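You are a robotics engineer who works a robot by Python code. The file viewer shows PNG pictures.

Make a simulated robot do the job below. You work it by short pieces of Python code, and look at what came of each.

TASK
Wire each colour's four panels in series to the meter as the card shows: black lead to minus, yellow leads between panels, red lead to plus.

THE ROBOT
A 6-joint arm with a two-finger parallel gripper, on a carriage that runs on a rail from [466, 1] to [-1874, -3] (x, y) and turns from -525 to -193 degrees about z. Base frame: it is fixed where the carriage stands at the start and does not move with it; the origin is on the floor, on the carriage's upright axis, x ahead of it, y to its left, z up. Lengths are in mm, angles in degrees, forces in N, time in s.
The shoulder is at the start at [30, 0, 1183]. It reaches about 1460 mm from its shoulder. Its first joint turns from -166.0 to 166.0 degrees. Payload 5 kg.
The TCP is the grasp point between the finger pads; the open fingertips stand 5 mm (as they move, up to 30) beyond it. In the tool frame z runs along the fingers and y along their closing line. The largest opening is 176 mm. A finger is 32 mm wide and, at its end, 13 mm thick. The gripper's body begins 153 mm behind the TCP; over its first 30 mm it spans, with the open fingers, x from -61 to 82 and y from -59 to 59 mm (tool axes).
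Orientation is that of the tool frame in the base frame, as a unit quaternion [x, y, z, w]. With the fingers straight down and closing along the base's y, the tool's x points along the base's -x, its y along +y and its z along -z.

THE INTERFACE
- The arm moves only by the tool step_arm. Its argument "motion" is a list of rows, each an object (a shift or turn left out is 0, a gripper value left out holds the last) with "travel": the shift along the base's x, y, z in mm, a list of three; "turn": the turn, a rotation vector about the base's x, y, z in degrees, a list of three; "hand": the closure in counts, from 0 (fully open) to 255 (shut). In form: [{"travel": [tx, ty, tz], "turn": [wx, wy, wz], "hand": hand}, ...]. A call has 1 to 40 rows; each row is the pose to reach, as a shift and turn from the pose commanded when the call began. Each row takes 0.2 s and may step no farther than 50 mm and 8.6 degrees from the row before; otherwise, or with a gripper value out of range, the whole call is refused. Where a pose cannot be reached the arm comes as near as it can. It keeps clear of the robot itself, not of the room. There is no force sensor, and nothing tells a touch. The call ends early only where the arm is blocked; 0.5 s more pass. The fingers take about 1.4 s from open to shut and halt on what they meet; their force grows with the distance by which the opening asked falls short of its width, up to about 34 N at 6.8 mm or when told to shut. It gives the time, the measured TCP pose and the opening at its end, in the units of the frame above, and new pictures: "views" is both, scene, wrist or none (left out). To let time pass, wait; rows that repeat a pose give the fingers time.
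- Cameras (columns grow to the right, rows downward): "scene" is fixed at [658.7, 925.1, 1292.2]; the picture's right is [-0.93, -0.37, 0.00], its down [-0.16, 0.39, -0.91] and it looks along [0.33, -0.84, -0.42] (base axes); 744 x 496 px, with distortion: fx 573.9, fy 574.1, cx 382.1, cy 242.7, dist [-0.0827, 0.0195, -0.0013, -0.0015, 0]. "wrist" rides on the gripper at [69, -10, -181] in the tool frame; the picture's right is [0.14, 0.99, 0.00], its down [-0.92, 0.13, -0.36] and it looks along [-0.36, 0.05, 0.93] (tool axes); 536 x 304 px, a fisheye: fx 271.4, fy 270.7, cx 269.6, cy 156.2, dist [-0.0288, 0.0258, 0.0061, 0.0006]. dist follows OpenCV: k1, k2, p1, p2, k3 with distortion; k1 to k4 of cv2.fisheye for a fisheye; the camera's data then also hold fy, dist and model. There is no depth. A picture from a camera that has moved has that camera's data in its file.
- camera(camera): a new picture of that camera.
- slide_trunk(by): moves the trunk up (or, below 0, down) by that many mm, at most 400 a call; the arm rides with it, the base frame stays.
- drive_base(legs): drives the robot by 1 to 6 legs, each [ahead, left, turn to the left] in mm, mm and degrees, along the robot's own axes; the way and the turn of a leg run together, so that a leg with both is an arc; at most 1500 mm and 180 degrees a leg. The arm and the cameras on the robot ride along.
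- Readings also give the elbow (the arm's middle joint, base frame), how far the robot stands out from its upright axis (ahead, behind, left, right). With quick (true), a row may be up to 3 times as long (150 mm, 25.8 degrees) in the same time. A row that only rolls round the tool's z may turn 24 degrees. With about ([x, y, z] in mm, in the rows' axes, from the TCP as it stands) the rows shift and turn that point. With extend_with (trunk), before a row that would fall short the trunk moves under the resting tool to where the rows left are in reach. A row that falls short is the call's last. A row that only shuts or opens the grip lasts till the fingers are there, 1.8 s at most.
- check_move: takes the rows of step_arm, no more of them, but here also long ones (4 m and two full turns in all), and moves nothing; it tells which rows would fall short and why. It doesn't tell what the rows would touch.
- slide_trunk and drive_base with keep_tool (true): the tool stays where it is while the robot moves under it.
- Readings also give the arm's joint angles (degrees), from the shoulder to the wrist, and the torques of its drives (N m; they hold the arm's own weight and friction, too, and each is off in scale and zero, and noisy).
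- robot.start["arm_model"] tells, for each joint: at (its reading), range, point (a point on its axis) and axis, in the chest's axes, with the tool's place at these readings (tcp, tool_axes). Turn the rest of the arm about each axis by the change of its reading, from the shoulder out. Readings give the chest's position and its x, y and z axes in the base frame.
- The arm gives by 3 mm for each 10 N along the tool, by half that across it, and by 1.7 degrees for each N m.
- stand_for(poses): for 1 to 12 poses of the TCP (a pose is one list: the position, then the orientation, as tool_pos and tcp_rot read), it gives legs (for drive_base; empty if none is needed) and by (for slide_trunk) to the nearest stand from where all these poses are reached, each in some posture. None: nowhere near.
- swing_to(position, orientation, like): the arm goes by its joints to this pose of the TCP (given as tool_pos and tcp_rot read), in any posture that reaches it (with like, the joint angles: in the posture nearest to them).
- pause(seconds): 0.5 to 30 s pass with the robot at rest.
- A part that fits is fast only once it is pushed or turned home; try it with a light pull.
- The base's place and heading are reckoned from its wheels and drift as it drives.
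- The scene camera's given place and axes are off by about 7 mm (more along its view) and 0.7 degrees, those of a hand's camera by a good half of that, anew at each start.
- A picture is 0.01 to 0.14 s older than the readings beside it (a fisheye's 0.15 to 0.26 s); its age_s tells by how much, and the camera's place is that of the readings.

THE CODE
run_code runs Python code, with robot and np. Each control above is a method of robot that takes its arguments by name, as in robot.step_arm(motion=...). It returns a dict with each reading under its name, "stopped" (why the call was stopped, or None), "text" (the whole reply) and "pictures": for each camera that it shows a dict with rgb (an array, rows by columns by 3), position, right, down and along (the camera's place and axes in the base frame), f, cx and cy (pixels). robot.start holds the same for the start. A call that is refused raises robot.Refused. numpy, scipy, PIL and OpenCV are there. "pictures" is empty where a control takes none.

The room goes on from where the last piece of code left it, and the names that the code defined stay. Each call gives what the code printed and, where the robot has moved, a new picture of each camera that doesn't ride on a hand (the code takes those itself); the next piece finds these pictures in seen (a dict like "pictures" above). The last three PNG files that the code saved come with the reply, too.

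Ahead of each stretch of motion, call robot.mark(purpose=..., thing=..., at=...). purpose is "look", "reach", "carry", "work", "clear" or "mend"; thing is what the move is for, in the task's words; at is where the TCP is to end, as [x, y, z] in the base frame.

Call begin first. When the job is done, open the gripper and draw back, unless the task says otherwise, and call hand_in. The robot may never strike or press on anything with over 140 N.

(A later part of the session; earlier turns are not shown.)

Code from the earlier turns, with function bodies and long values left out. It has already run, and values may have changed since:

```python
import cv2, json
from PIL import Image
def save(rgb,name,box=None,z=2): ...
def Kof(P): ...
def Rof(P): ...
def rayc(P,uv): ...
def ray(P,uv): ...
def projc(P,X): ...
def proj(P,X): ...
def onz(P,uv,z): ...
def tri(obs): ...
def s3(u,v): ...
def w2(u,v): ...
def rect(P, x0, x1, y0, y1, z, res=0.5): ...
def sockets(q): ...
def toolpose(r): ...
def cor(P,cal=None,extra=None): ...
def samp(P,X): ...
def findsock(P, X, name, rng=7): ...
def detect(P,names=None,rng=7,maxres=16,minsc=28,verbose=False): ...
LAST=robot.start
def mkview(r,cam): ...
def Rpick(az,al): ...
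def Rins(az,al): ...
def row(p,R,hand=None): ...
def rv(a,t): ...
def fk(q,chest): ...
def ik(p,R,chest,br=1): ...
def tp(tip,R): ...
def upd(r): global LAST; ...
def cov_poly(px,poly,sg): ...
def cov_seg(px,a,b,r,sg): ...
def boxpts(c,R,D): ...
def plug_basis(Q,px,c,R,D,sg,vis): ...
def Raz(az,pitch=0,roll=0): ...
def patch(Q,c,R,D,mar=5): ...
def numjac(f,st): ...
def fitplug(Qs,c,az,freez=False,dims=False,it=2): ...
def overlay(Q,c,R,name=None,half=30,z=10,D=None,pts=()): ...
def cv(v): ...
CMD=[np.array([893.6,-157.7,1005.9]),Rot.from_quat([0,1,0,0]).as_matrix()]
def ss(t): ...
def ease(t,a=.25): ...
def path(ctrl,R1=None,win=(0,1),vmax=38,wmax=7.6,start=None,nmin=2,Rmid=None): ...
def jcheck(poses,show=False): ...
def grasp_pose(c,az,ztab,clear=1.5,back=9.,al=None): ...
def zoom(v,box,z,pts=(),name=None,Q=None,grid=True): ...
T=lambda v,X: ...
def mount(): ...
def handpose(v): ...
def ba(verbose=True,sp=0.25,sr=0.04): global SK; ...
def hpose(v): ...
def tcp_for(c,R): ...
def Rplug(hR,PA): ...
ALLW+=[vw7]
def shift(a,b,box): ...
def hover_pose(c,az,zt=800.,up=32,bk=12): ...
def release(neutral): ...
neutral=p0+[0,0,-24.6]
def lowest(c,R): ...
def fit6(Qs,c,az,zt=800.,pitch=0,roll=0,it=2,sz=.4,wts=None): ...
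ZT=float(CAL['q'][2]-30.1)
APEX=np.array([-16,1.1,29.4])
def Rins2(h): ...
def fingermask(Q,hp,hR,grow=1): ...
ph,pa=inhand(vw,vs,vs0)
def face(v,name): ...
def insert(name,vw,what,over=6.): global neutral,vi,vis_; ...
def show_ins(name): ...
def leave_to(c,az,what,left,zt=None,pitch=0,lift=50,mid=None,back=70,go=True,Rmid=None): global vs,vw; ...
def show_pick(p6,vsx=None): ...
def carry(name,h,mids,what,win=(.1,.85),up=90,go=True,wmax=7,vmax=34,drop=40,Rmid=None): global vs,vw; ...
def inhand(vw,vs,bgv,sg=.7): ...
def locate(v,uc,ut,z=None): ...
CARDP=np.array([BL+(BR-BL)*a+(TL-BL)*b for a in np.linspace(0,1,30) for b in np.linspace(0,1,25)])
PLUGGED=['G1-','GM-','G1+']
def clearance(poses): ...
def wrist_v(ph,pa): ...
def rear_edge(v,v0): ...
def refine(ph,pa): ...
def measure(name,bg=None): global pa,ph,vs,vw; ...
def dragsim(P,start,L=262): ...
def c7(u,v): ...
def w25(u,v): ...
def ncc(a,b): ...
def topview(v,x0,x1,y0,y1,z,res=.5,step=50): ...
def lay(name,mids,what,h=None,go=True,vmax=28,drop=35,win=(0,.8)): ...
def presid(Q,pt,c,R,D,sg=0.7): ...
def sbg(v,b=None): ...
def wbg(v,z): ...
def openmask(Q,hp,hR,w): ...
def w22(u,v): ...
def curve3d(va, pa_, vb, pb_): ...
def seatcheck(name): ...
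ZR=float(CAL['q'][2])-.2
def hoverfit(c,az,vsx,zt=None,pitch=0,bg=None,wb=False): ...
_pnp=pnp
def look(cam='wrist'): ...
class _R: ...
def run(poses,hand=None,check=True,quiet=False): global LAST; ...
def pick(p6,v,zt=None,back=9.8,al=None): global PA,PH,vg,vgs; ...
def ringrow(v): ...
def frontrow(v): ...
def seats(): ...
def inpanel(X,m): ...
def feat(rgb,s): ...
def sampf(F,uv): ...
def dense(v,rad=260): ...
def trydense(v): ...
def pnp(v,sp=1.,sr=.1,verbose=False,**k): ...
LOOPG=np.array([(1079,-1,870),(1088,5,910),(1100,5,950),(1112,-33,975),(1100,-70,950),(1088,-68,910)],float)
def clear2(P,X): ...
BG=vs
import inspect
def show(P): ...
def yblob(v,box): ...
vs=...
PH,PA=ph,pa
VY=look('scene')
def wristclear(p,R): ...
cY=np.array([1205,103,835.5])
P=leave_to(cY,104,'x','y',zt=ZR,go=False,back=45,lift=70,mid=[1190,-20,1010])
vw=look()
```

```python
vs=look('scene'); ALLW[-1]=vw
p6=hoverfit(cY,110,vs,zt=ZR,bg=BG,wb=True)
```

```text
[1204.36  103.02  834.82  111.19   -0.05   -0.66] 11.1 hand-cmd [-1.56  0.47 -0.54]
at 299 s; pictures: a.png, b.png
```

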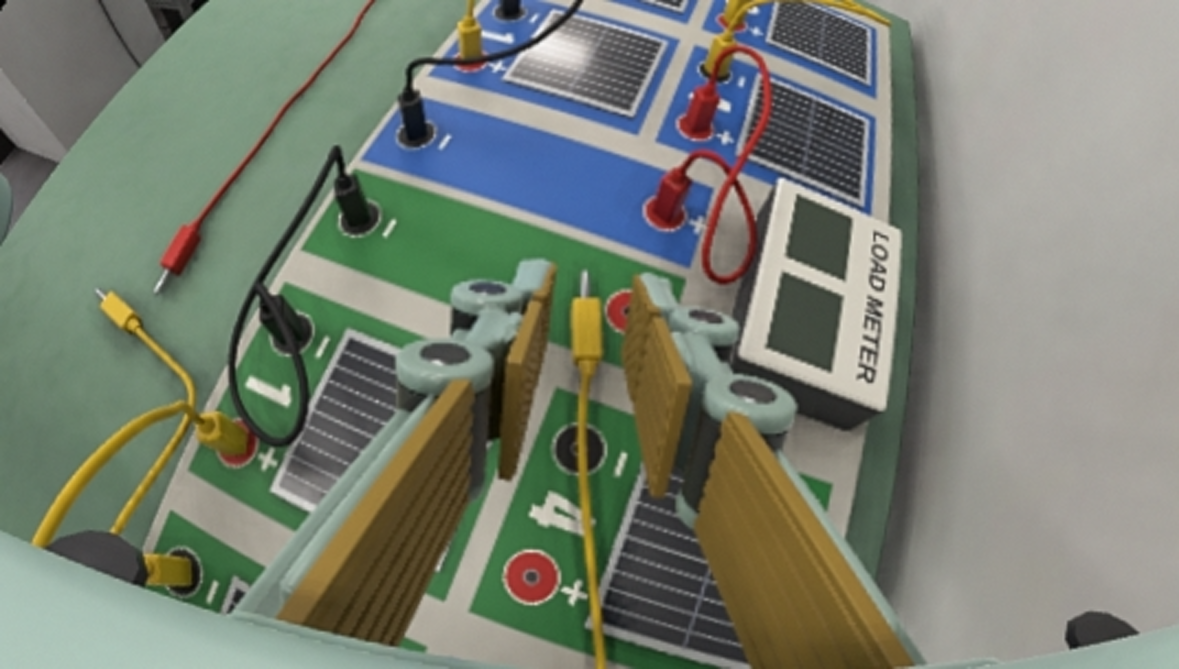

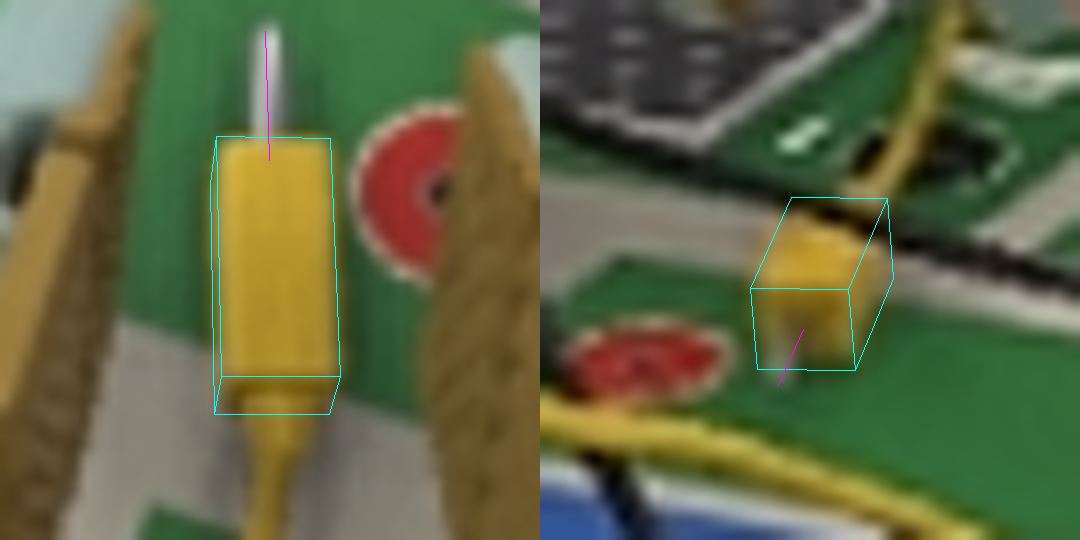

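```python
p6[4]=0; p6[3]=105
pick(p6,vw,zt=ZR,back=12.2,al=44); AL=50.
Image.fromarray(np.hstack([zoom(vg,(230,100,310,180),8),zoom(vgs,(230,190,310,270),8)])).save('b.png')
for h in (-25,-30):
    P=carry('G4-',h,[[1200,75,935]],'x',go=False,up=75,win=(.12,.9),drop=35); print(); clearance(P); print(clear2(P,LOOPG),[wristclear(*q)[0] for q in P][:6])
```

```text
t 301.3 pos [1208.5, 83.5, 862.9] err [-1.51  1.53 -0.5 ] [ 0.26 -0.14 -0.26] w 11.8 stop None
PH [-1.29  1.05 32.57] alpha 44.0 n 2 off [-1.25  0.38 -0.47] [-2.    0.   -8.64]
rows 18 min [ -13.85   37.53   70.64 -118.71   18.48   43.43] max [  8.5   59.4  115.4   41.8   76.64 151.76] step [ 1.75  3.27  3.43 26.19  6.11 23.21]
[1205.  103.  847.];[1203.  103.  873.];[1199.  101.  889.];[1198.   98.  894.];[1198.   95.  897.];[1198.   92.  899.];[1198.   88.  901.];[1199.   85.  902.];[1200.   81.  902.];[1201.   78.  902.];[1203.   74.  901.];[1205.   71.  900.];[1207.   67.  899.];[1210.   64.  897.];[1213.   61.  895.];[1216.   58.  891.];[1219.   55.  876.];[1219.   55.  868.];
{'card': 38, 'meter': 19, 'BM+': 63, 'wall': 70}
[68, 66, 65, 67, 70, 72, 72, 70, 69, 67, 65, 62, 59, 55, 51, 48, 46, 45] [84, 102, 145, 179, 209, 236]
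rows 18 min [ -15.26   38.07   70.64 -109.13   22.1    45.54] max [  8.5   59.4  113.34  41.8   76.64 147.39] step [ 1.85  3.27  3.26 21.83  5.74 19.21]
[1205.  103.  847.];[1203.  103.  872.];[1200.  101.  889.];[1199.   98.  894.];[1198.   95.  897.];[1198.   92.  899.];[1198.   89.  901.];[1199.   85.  902.];[1200.   82.  902.];[1201.   78.  902.];[1203.   75.  901.];[1205.   71.  900.];[1207.   68.  899.];[1210.   65.  897.];[1213.   62.  895.];[1216.   59.  891.];[1219.   55.  876.];[1219.   55.  868.];
{'card': 38, 'meter': 19, 'G1-': 70, 'BM+': 63, 'wall': 70}
[68, 67, 65, 68, 71, 73, 73, 72, 71, 70, 68, 66, 64, 61, 58, 55, 53, 53] [84, 102, 145, 180, 210, 238]
at 301 s; pictures: scene, b.png
```

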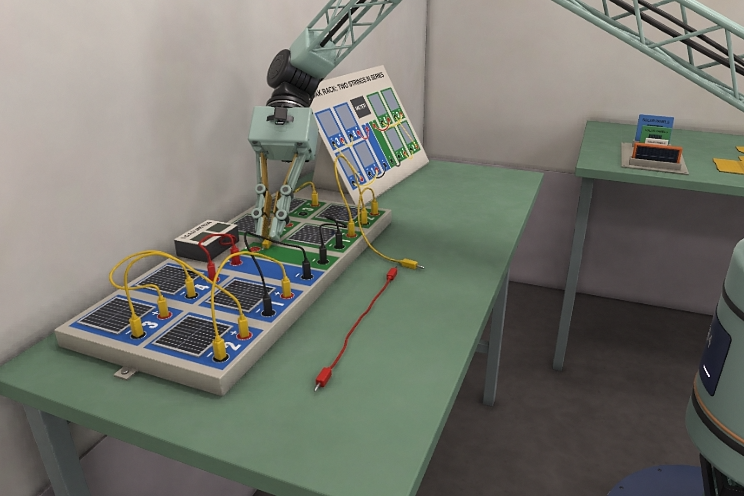

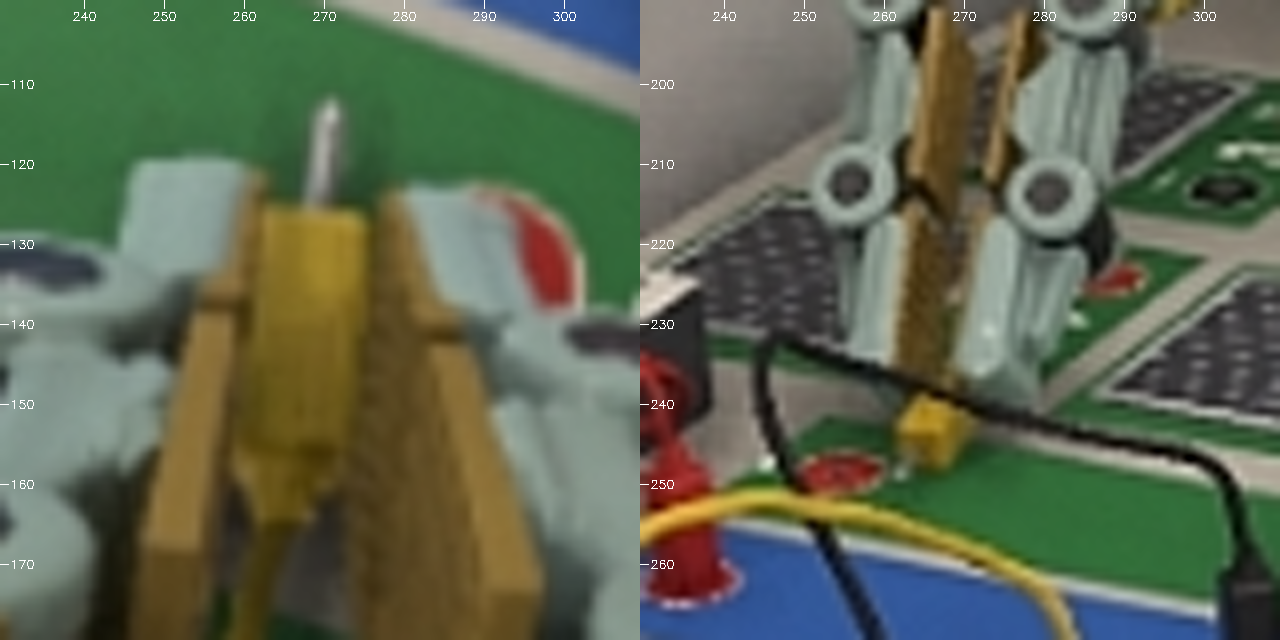

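```python
vg=look(); vgs=look('scene'); ALLW.pop()
R=CMD[1]; hp=CMD[0]+[-1.4,.6,-.6]; c=p6[:3].copy(); c[2]=835.2
PH=(c-hp)@R; PH=PH+np.array([-PA[2],0,PA[0]])*0.3+PA*0.5; PH[1]=1.05; print(PH,PA)
pnp(vg,verbose=True); print(hpose(vg)[0]-CMD[0])
vg['ex']=np.zeros(6)
try:
    e,n,sd=dense(vg); print('dense from zero',e,n,sd); vg['ex']=e; print(hpose(vg)[0]-CMD[0])
except Exception as x: print(x)
vw=vg; print(refine(PH.copy(),PA))
hp,hR=hpose(vg); c=hp+hR@PH; Rp=Rplug(hR,PA); print(c)
Image.fromarray(np.hstack([overlay(cv(vgs),c,Rp,half=22,z=15),cv2.resize(overlay(cv(vg),c,Rp,half=44,z=8),(660,660))])).save('c.png')
```

```text
[-4.02  1.05 34.91] [0.72 0.   0.69]
pnp 2 [-1.13  3.28  7.08 -0.06  0.03  0.08] rms 0.05
[-1.99  0.01 -8.64]
dense from zero [ 0.14  0.21 -0.32  0.02 -0.07  0.04] 13449 [0.37 0.31 0.19 0.06 0.07 0.04]
[-1.94  0.26 -0.47]
rear edge 156.8 10 axis shift -1.96
(array([-5.43,  1.1 , 33.55]), array([0.72, 0.  , 0.69]))
[1203.66  103.29  835.14]
at 301 s; pictures: c.png
```

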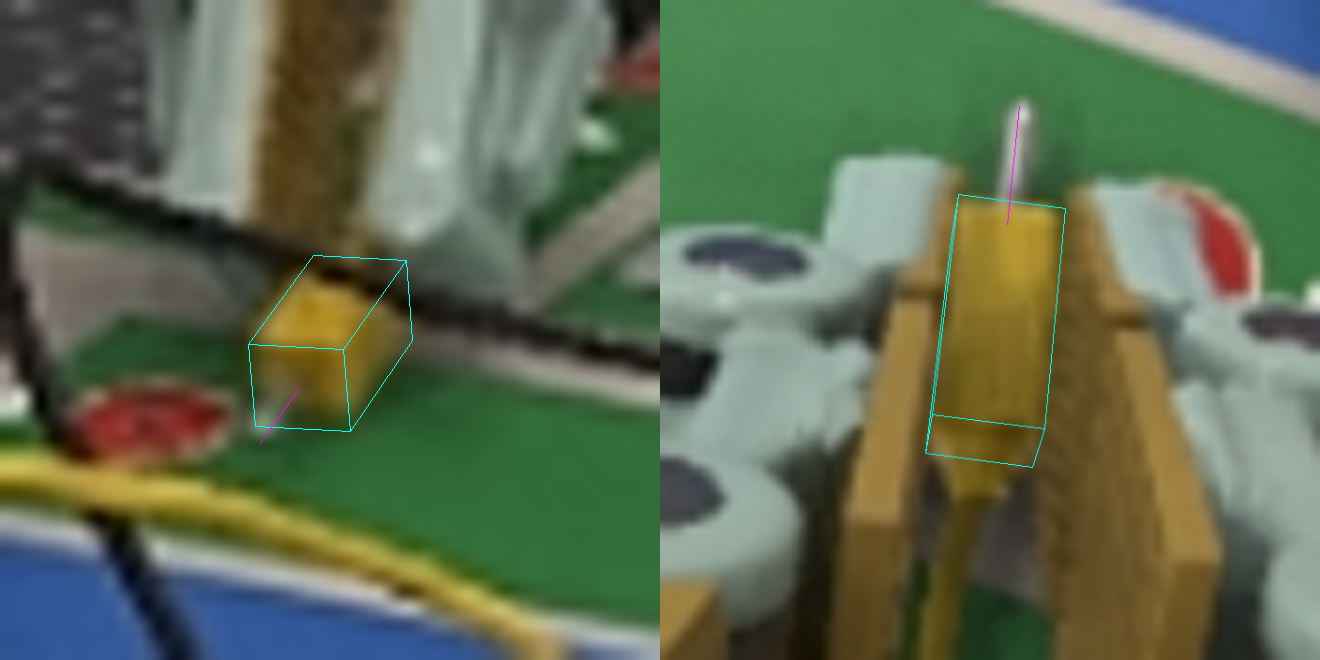

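```python
def pnp(v,sp=1.,sr=.1,verbose=False,**k):
    _pnp(v,sp=max(sp,1.),sr=sr,verbose=verbose,**k)
    if len(v['obs'])<7:
        try:
            if np.abs(v['ex'][:3]).max()>3.2: v['ex']=np.zeros(6)
            e,n,sd=dense(v)
            if n>1500 and np.abs(e-v['ex'])[:3].max()<3:
                if verbose: print('dense',e,n)
                v['ex']=e
        except Exception as x: pass
PHg,PAg=PH.copy(),PA.copy()
carry('G4-',-30,[[1200,75,935]],'yellow lead plug to green panel 4 minus',up=75,win=(.12,.9),drop=35)
zoom(vs,(200,130,400,290),5,name='b.png')
```

```text
rows 18 min [ -15.47   37.94   70.64 -109.27   22.08   45.5 ] max [  8.5   59.4  113.68  41.8   76.61 147.79] step [ 1.87  3.31  3.27 21.9   5.75 19.31]
t 305.6 pos [1195.9, 67.9, 887.2] err [ 1.52  0.01 -1.83] [0.15 0.15 0.08] w 11.8 stop None
pnp 4 [-0.25  1.25 -0.66 -0.06  0.01 -0.05] rms 0.05
dense [ 0.05  1.1  -0.83 -0.08 -0.03 -0.06] 16142
in-hand shift (h, axis, pitch) [-0.37 -0.02 -0.06] rms 3.4 npx 46
rear edge 155.0 18 axis shift -0.48
tip-sock [-2.38  1.89  9.19] [-0.  0. -1.] hand-cmd [-1.97  1.6   0.25] ph [-4.13  1.1  34.31]
at 306 s; pictures: scene, c.png, a.png, b.png
```

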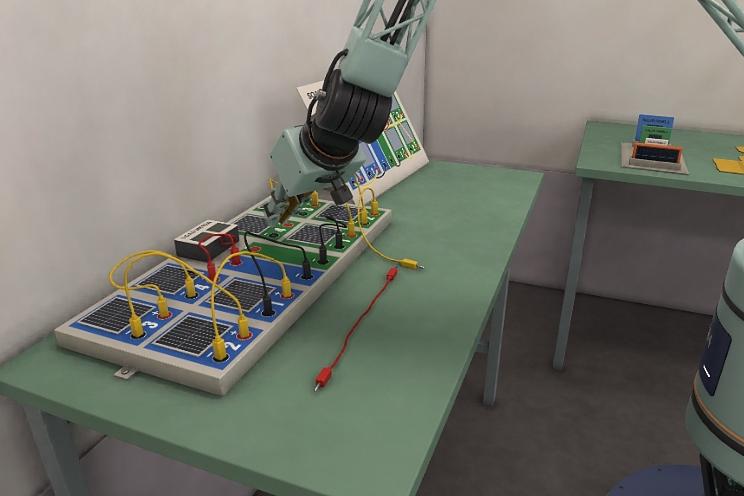

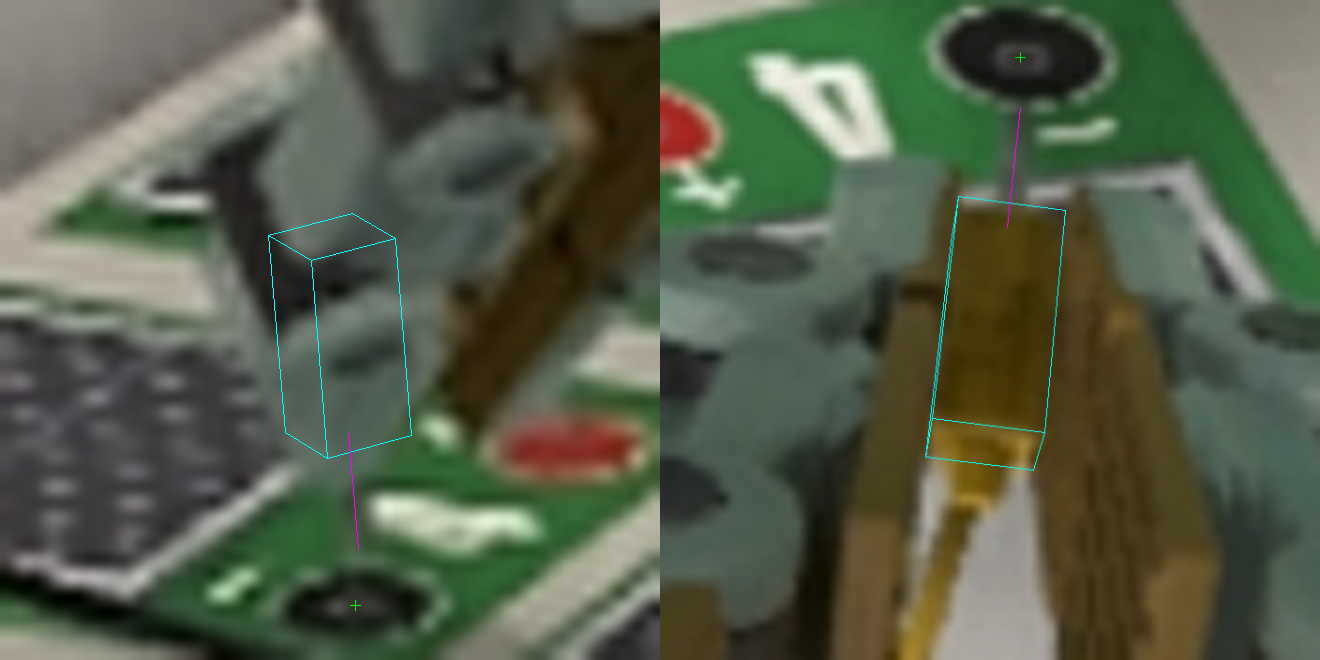

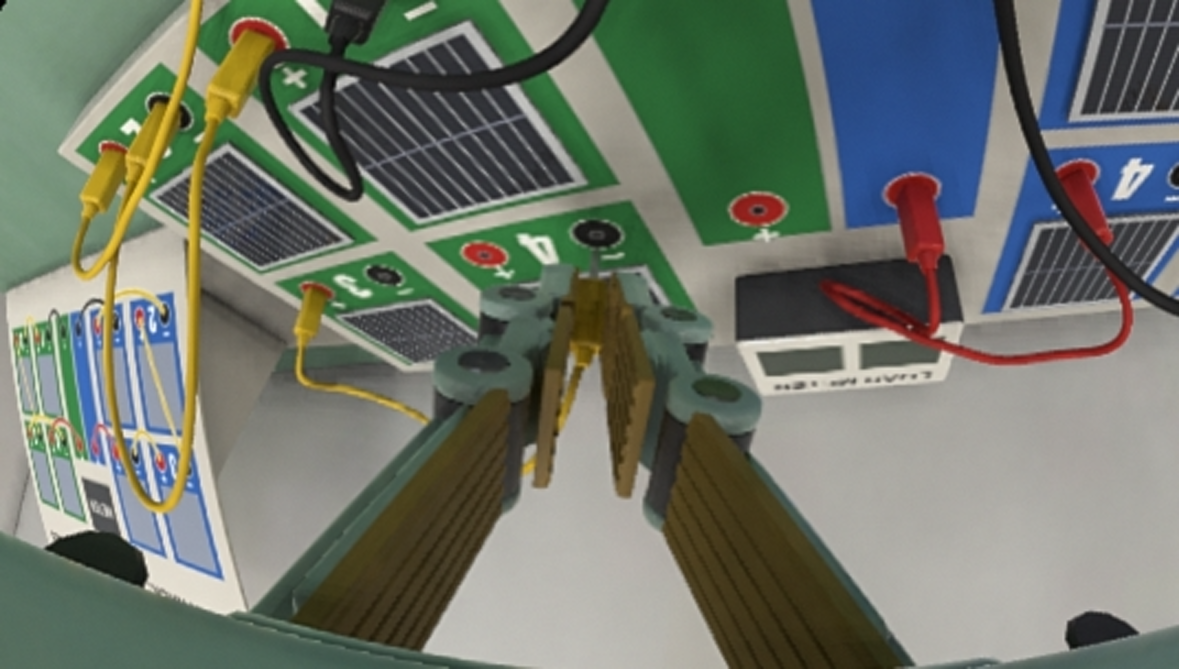

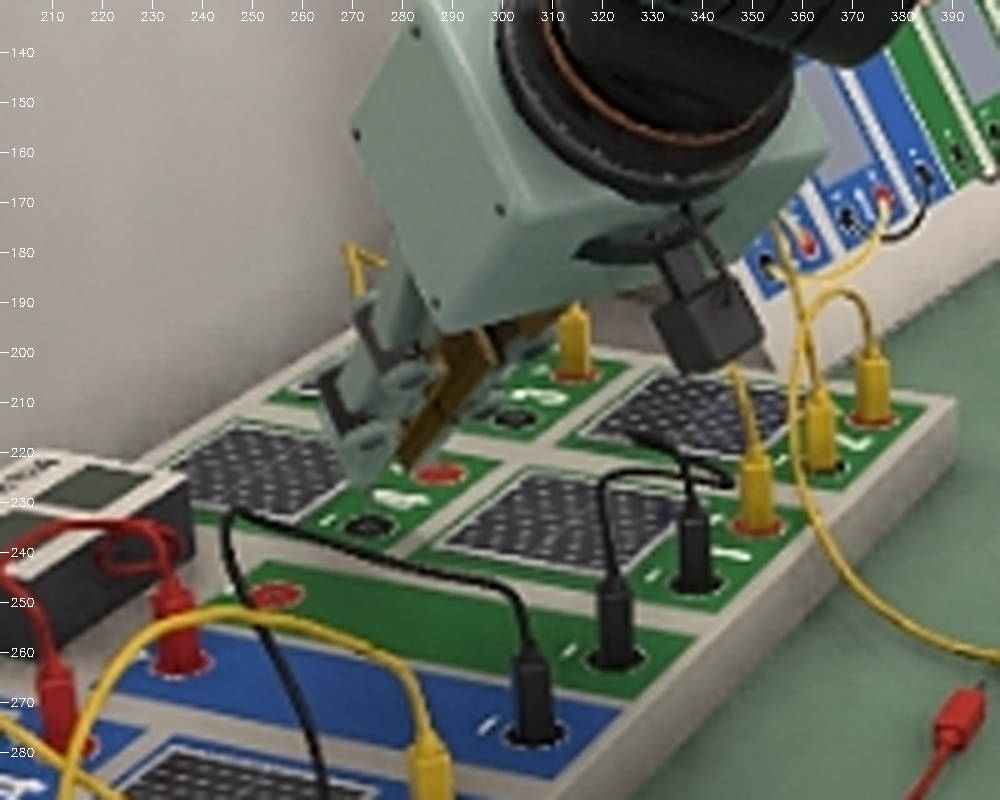

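```python
PH,PA=ph,pa; PH[1]=1.05
insert('G4-',vw,'yellow lead plug into green panel 4 minus'); PLUGGED.append('G4-'); show_ins('G4-'); seatcheck('G4-')
try: print(rear_edge(vi,155)[0]-ringrow(vi))
except Exception as x: print(x)
VY=look('scene'); save(vi['rgb'],'a.png',None,2.2)
pA,e=fit6([cv(VY)],[950,32,807],170,zt=ZT); print(pA,e)
Image.fromarray(np.hstack([overlay(cv(VY),pA[:3],Raz(*pA[3:]),half=26,z=12)])).save('c.png')
```

```text
corr [ 2.39 -1.84] entered: give [0.15 0.24 0.05]
pressed: give [-1.49  2.34  6.75] dT2 22.0
pulled: give [ 0.1   1.34 -0.95] rise 0.3 px [-0.03 -0.37] face [ 0.22 -0.18 -0.16] dT2 1.3 t 308.4
gap under the plug 0.1 mm
32.6999999999999
[949.13  30.93 806.33 172.3    3.03   0.61] 11.15429146445055
at 308 s; pictures: scene, b.png, a.png, c.png
```

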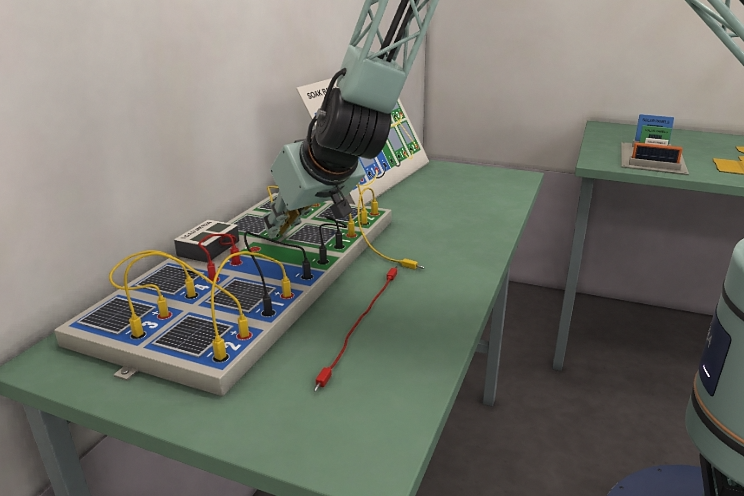

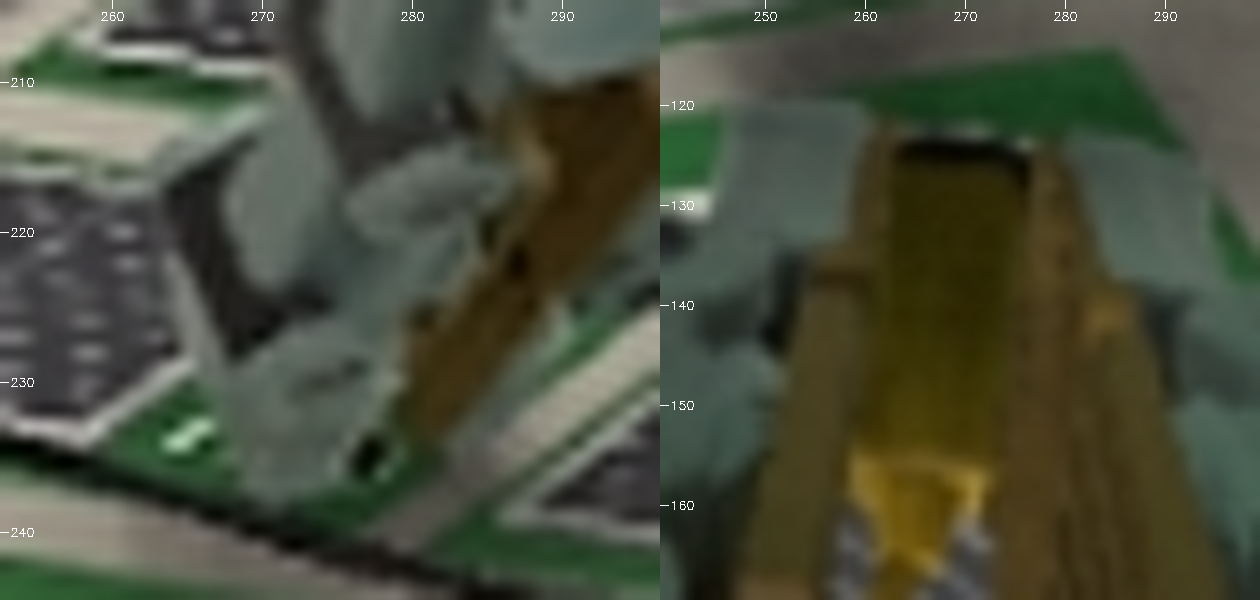

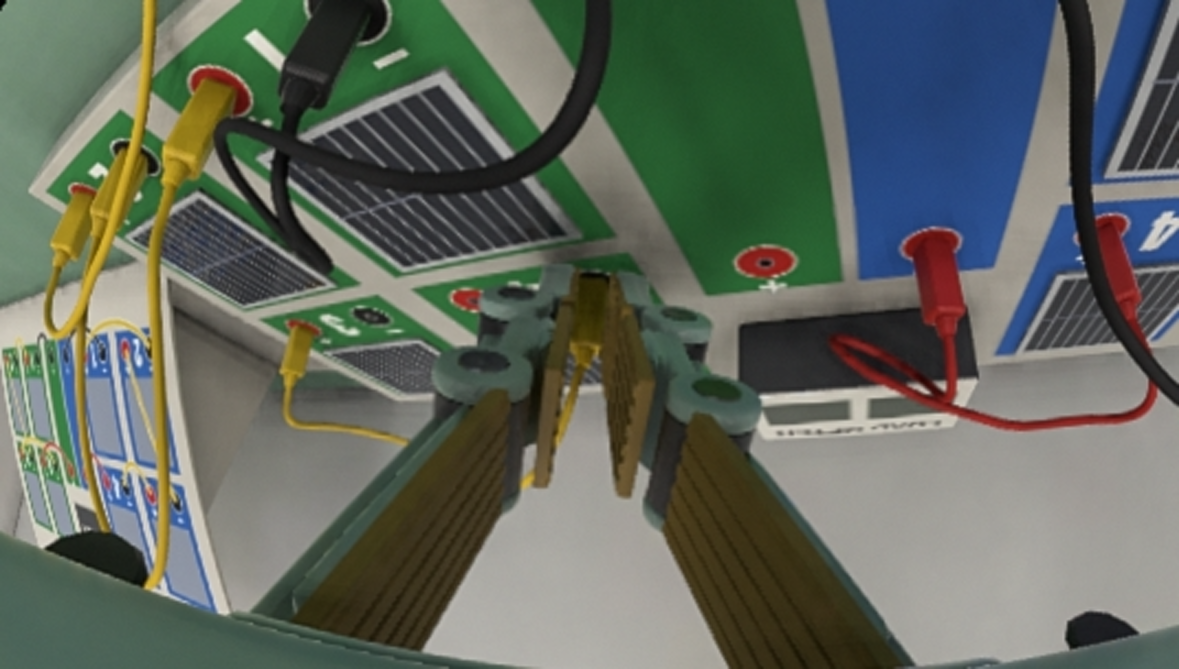

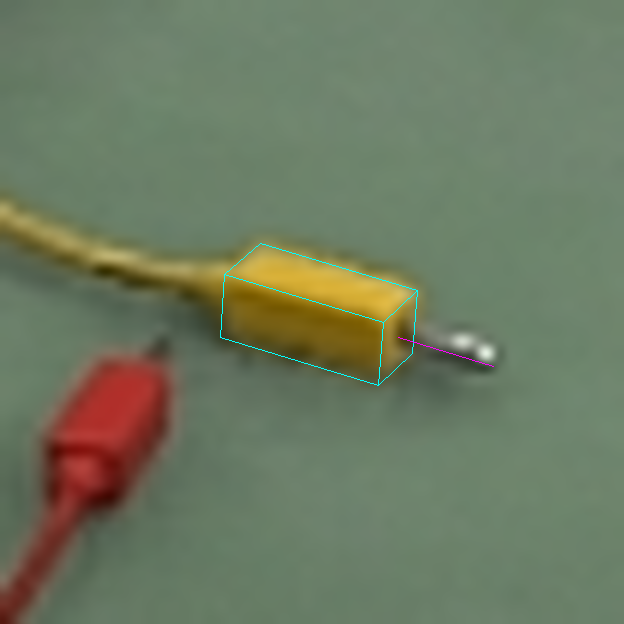

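```python
print(LOOPG.shape); print(LOOPG[::max(1,len(LOOPG)//24)].round().tolist())
def sdist(P,X,w=26):
    boxes=[([-50,-59,-250],[50,59,-153]),([-61,-20,-215],[85,25,-165]),([-19,-28-w/2,-65],[19,28+w/2,-2]),([-16,-14-w/2,-2],[16,14+w/2,29]),([-16,-46,-110],[16,46,-65]),([-16,-55,-153],[16,55,-110])]
    out=[]
    for p,R in P:
        L=(X-p)@R; best=1e9
        for a,b in boxes:
            q=np.maximum(np.array(a)-L,L-np.array(b)); d=np.linalg.norm(np.maximum(q,0),axis=1)+np.minimum(q.max(1),0); best=min(best,d.min())
        out.append(int(round(best)))
    return out
for al in (50,44,40,36,32,28):
    r=[]
    for az in (172,180,186,192,198,204):
        R=Rpick(az,al); d=Raz(az)[:,0]; g=np.array([949,31,ZT+1.2])-d*(32*np.cos(np.radians(al))-10.8)-R@APEX; r.append(sdist([(g,R)],LOOPG)[0])
    print('pick al',al,r)
G3p=SK['G3+']+np.array([(a,b,z) for a in(-6,6) for b in(-6,6) for z in(10,20,27)]+[(0,0,35),(0,0,42)])
G2p=SK['G2+']+np.array([(a,b,z) for a in(-6,6) for b in(-6,6) for z in(10,20,27)]+[(0,0,35),(0,0,42)])
for al in (50,44,40,36,32):
    r=[]
    for h in (15,22,28,34,40,46):
        R=Rins(h,al); pa_=np.array([np.cos(np.radians(al)),0,np.sin(np.radians(al))]); ph_=APEX+pa_*(32*np.cos(np.radians(al))-10.8)+np.array([pa_[2],0,-pa_[0]])*4.8
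        g=SK['G3-']+[0,0,13.5]-R@ph_; r.append(tuple(sdist([(g,R)],X,w=24)[0] for X in(LOOPG,G3p,G2p,CARDP)))
    print('ins al',al,r)
```

```text
(6, 3)
[[1079.0, -1.0, 870.0], [1088.0, 5.0, 910.0], [1100.0, 5.0, 950.0], [1112.0, -33.0, 975.0], [1100.0, -70.0, 950.0], [1088.0, -68.0, 910.0]]
pick al 50 [-23, -22, -18, -3, 11, 24]
pick al 44 [-23, -21, -18, -3, 11, 24]
pick al 40 [-22, -20, -18, -3, 11, 25]
pick al 36 [-11, -12, -15, -3, 11, 25]
pick al 32 [-5, 1, -2, -3, 11, 25]
pick al 28 [5, 6, 11, 6, 11, 25]
ins al 50 [(-2, 14, 74, 77), (-5, 10, 75, 69), (-2, 7, 74, 61), (9, 4, 72, 53), (19, 2, 69, 47), (29, -2, 67, 39)]
ins al 44 [(-13, 14, 64, 76), (-11, 10, 64, 67), (-2, 6, 64, 58), (9, 3, 62, 50), (19, 1, 59, 43), (30, -2, 58, 36)]
ins al 40 [(-7, 15, 56, 75), (-4, 10, 57, 66), (-1, 6, 56, 57), (9, 3, 54, 48), (21, 0, 52, 41), (33, -3, 51, 33)]
ins al 36 [(3, 14, 48, 75), (2, 9, 49, 65), (8, 5, 48, 55), (15, 2, 47, 47), (25, -1, 44, 38), (37, -4, 44, 30)]
ins al 32 [(-1, 14, 40, 74), (2, 9, 40, 63), (11, 4, 40, 54), (22, 1, 38, 45), (32, -2, 36, 36), (43, -5, 36, 27)]
at 308 s; pictures: none, as the robot has not moved
```

```python
idx=[i for i,v in enumerate(ALLW) if np.linalg.norm(hpose(v)[0]-[970,-30,845])<30]; print(idx,len(ALLW))
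v1=ALLW[idx[-2]]; print(hpose(v1)[0])
pA,e=fit6([cv(VY),cv(v1)],[949,31,806.3],172,zt=ZT,it=3); print(pA,e)
pR,e=fit6([cv(VY),cv(v1)],[965.6,79,805.6],-85.5,zt=ZT,it=3); print(pR,e)
tipR=pR[:3]+Raz(*pR[3:])[:,0]*29.5; print(tipR,(tipR-pA[:3])@Raz(pA[3]))
Image.fromarray(np.vstack([np.hstack([overlay(cv(V),p[:3],Raz(*p[3:]),half=25,z=10) for V in(VY,v1)]) for p in(pA,pR)])).save('c.png')
```

```text
[64, 65] 71
[969.06 -35.98 860.28]
[949.93  29.53 805.5  169.6    0.23  -1.41] 14.148301941485379
[966.14  77.88 805.27 -86.76  -1.21  -0.2 ] 9.158158823243664
[967.81  48.43 805.89] [-14.17 -21.81   0.39]
at 308 s; pictures: c.png
```

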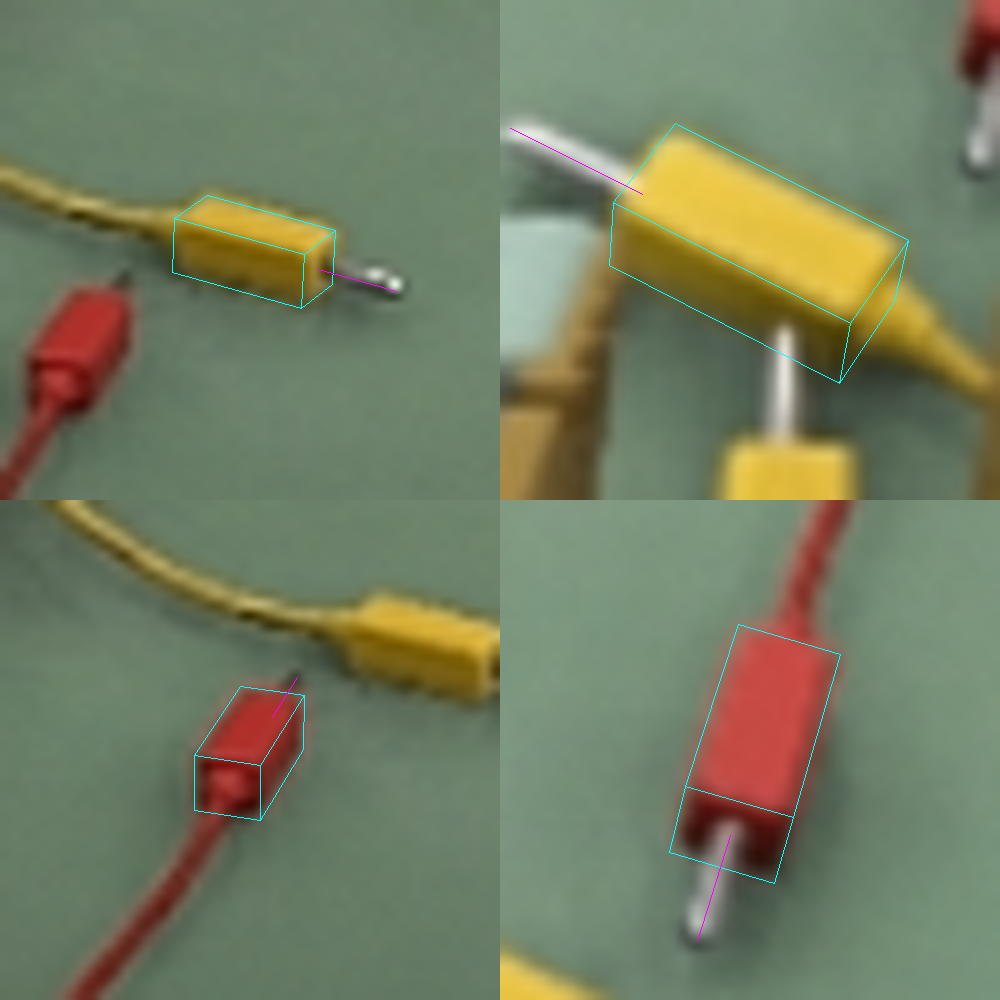

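```python
AL=30.; OPEN=218
cA=np.array([950,29.5,805.6])
P=leave_to(cA,171,'x','y',go=False,back=70,lift=80,mid=[930,110,1020]); print(); clearance(P); print(sdist(P,LOOPG))
BLK=np.array([[1079,182,870],[1095,200,895],[1115,225,912],[1140,255,919],[1079,122,875],[1090,110,895],[1100,80,895],[1110,40,885],[1079,55,880]]); print(sdist(P,BLK))
```

```text
rows 17 min [ -17.48   28.63   94.93 -112.5    23.94    5.85] max [  0.13  46.3  117.68   4.86  70.55 151.5 ] step [ 1.7   3.83  3.01 22.22  6.24 24.71]
[1220.01   53.89  861.79];[1205.13   61.57  883.54];[1183.21   69.1   911.51];[1158.2    74.3   931.11];[1138.39   76.91  940.34];[1117.64   78.34  946.89];[1095.85   78.53  951.03];[1073.86   77.35  952.53];[1052.5    74.76  951.22];[1032.63   70.76  947.02];[1014.96   65.45  939.91];[1000.02   59.06  929.97];[988.11  51.94 917.35];[978.53  43.24 899.61];[972.76  31.14 866.78];[970.86  26.55 839.83];[969.56  26.4  830.77];
{'meter': 39, 'G1-': 53, 'BM-': 65, 'BM+': 68, 'G4-': 2}
[51, 55, 55, 47, 47, 48, 50, 59, 71, 84, 93, 100, 99, 82, 42, 23, 20]
[25, 26, 31, 33, 30, 38, 46, 57, 63, 73, 83, 92, 96, 93, 78, 66, 62]
at 308 s; pictures: none, as the robot has not moved
```

```python
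robot.mark(purpose='clear',thing='yellow lead plug in green panel 4 minus',at=(neutral-CMD[1][:,2]*50).tolist()); release(neutral)
robot.mark(purpose='reach',thing='free yellow plug of the lead from green panel 2 plus',at=(P[-1][0]+[-3,0,-30]).tolist())
run(P,[218]*4+[229]*(len(P)-4)); vw=look(); vw=look(); vs=look('scene'); ALLW.append(vw); pnp(vw,verbose=True)
p6=hoverfit(cA,170,VY); save(vw['rgb'],'a.png',None,2.2); zoom(vs,(230,40,450,300),4,name='c.png')
```

```text
t 313.4 pos [968.7, 26.0, 862.4] err [-1.52  0.82 -1.84] [0.3  0.34 0.26] w 18.3 stop None
pnp 1 [-1.   -0.1   1.52  0.02 -0.1   0.01] rms 0.03
[949.39  27.15 804.76 170.26   0.07   1.16] 9.8 hand-cmd [-2.32 -1.41 -3.67]
at 313 s; pictures: scene, b.png, a.png, c.png
```

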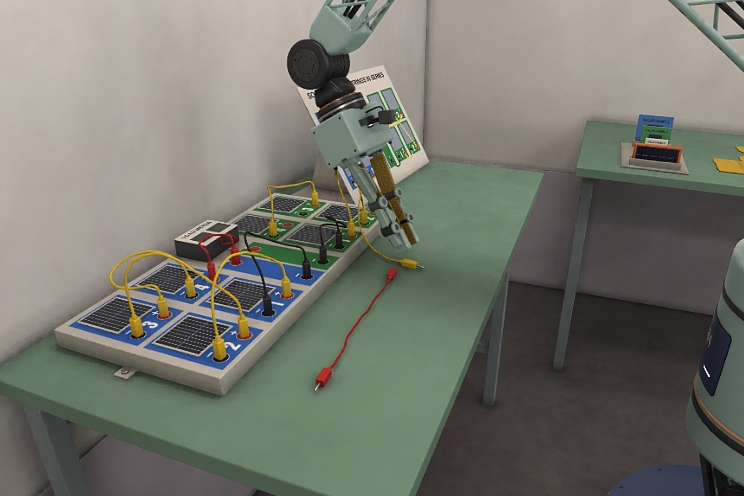

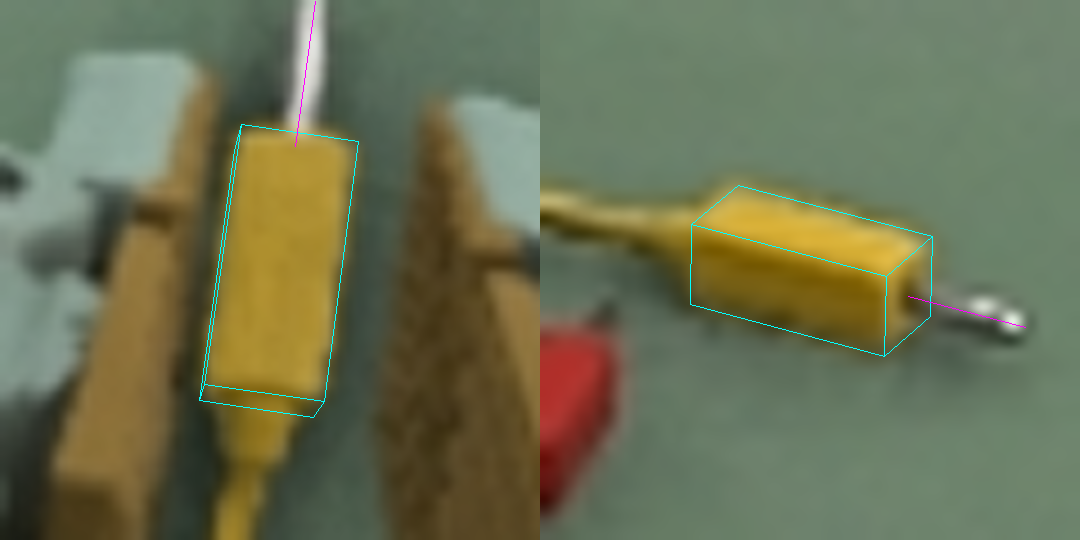

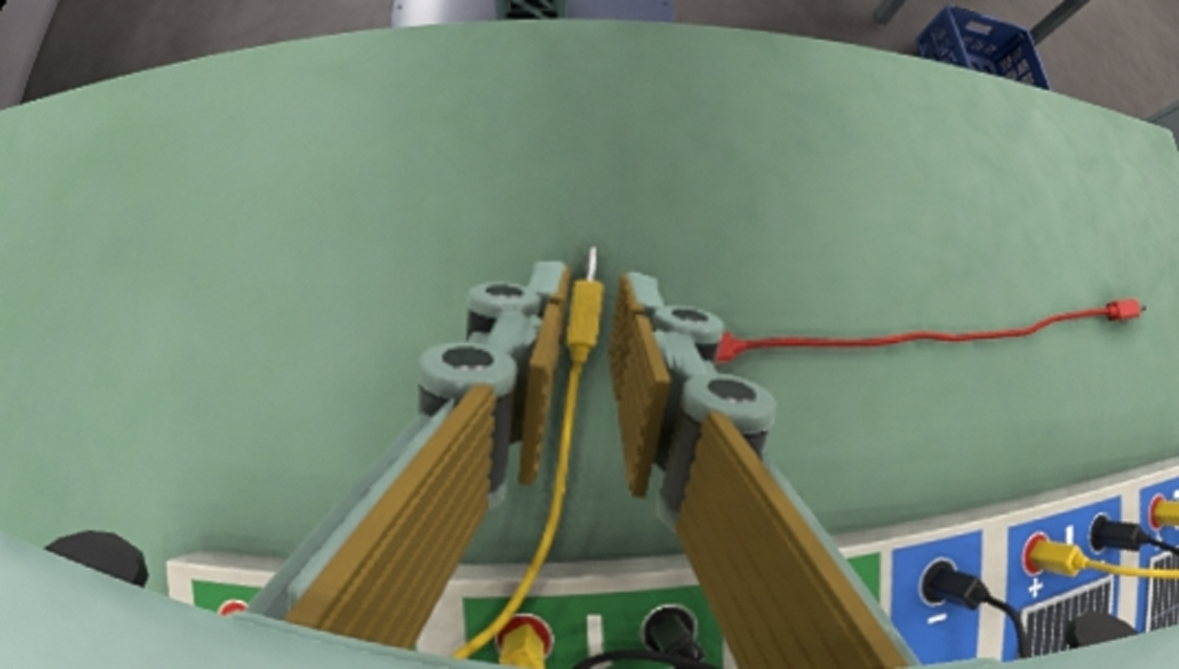

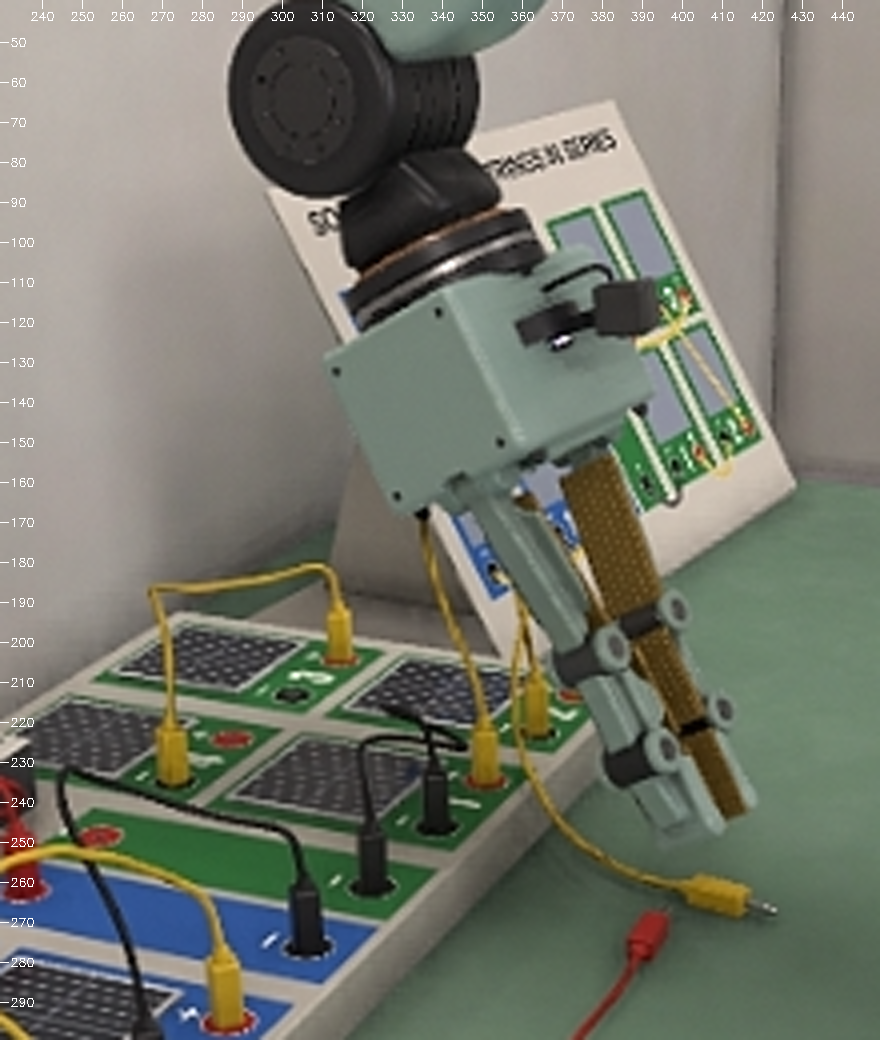

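```python
vw['ex']=np.zeros(6); p6=hoverfit(cA,170,VY)
hp,hR=hpose(vw); print('rel',(p6[:3]-hp)@hR)
p6[4]=0; pp=p6.copy(); pp[1]-=0.7; pp[3]=171
pick(pp,vw,back=16.9,al=30); AL=50.
print(LAST['grip_width']); vg['ex']=np.zeros(6)
hp,hR=hpose(vg); c=hp+hR@PH; Rp=Rplug(hR,PA); print(c,hp-CMD[0])
Image.fromarray(np.hstack([overlay(cv(vgs),c,Rp,half=22,z=15),cv2.resize(overlay(cv(vg),c,Rp,half=44,z=8),(660,660))])).save('c.png'); zoom(vgs,(280,100,450,300),5,name='b.png')
```

```text
[949.6   28.55 805.29 170.26   0.29   1.06] 9.7 hand-cmd [-1.87 -0.2  -2.11]
rel [-12.22   0.46  58.69]
t 315.2 pos [966.4, 25.4, 833.6] err [-2.05  1.26 -1.73] [0.26 0.23 0.14] w 12.1 stop None
PH [ 1.62  1.05 34.87] alpha 30.0 n 0 off [-1.5  -0.16 -1.09] [-0.1   1.05 -0.81]
12.1
[949.86  29.27 805.17] [-0.1   1.05 -0.81]
at 315 s; pictures: scene, a.png, c.png, b.png
```

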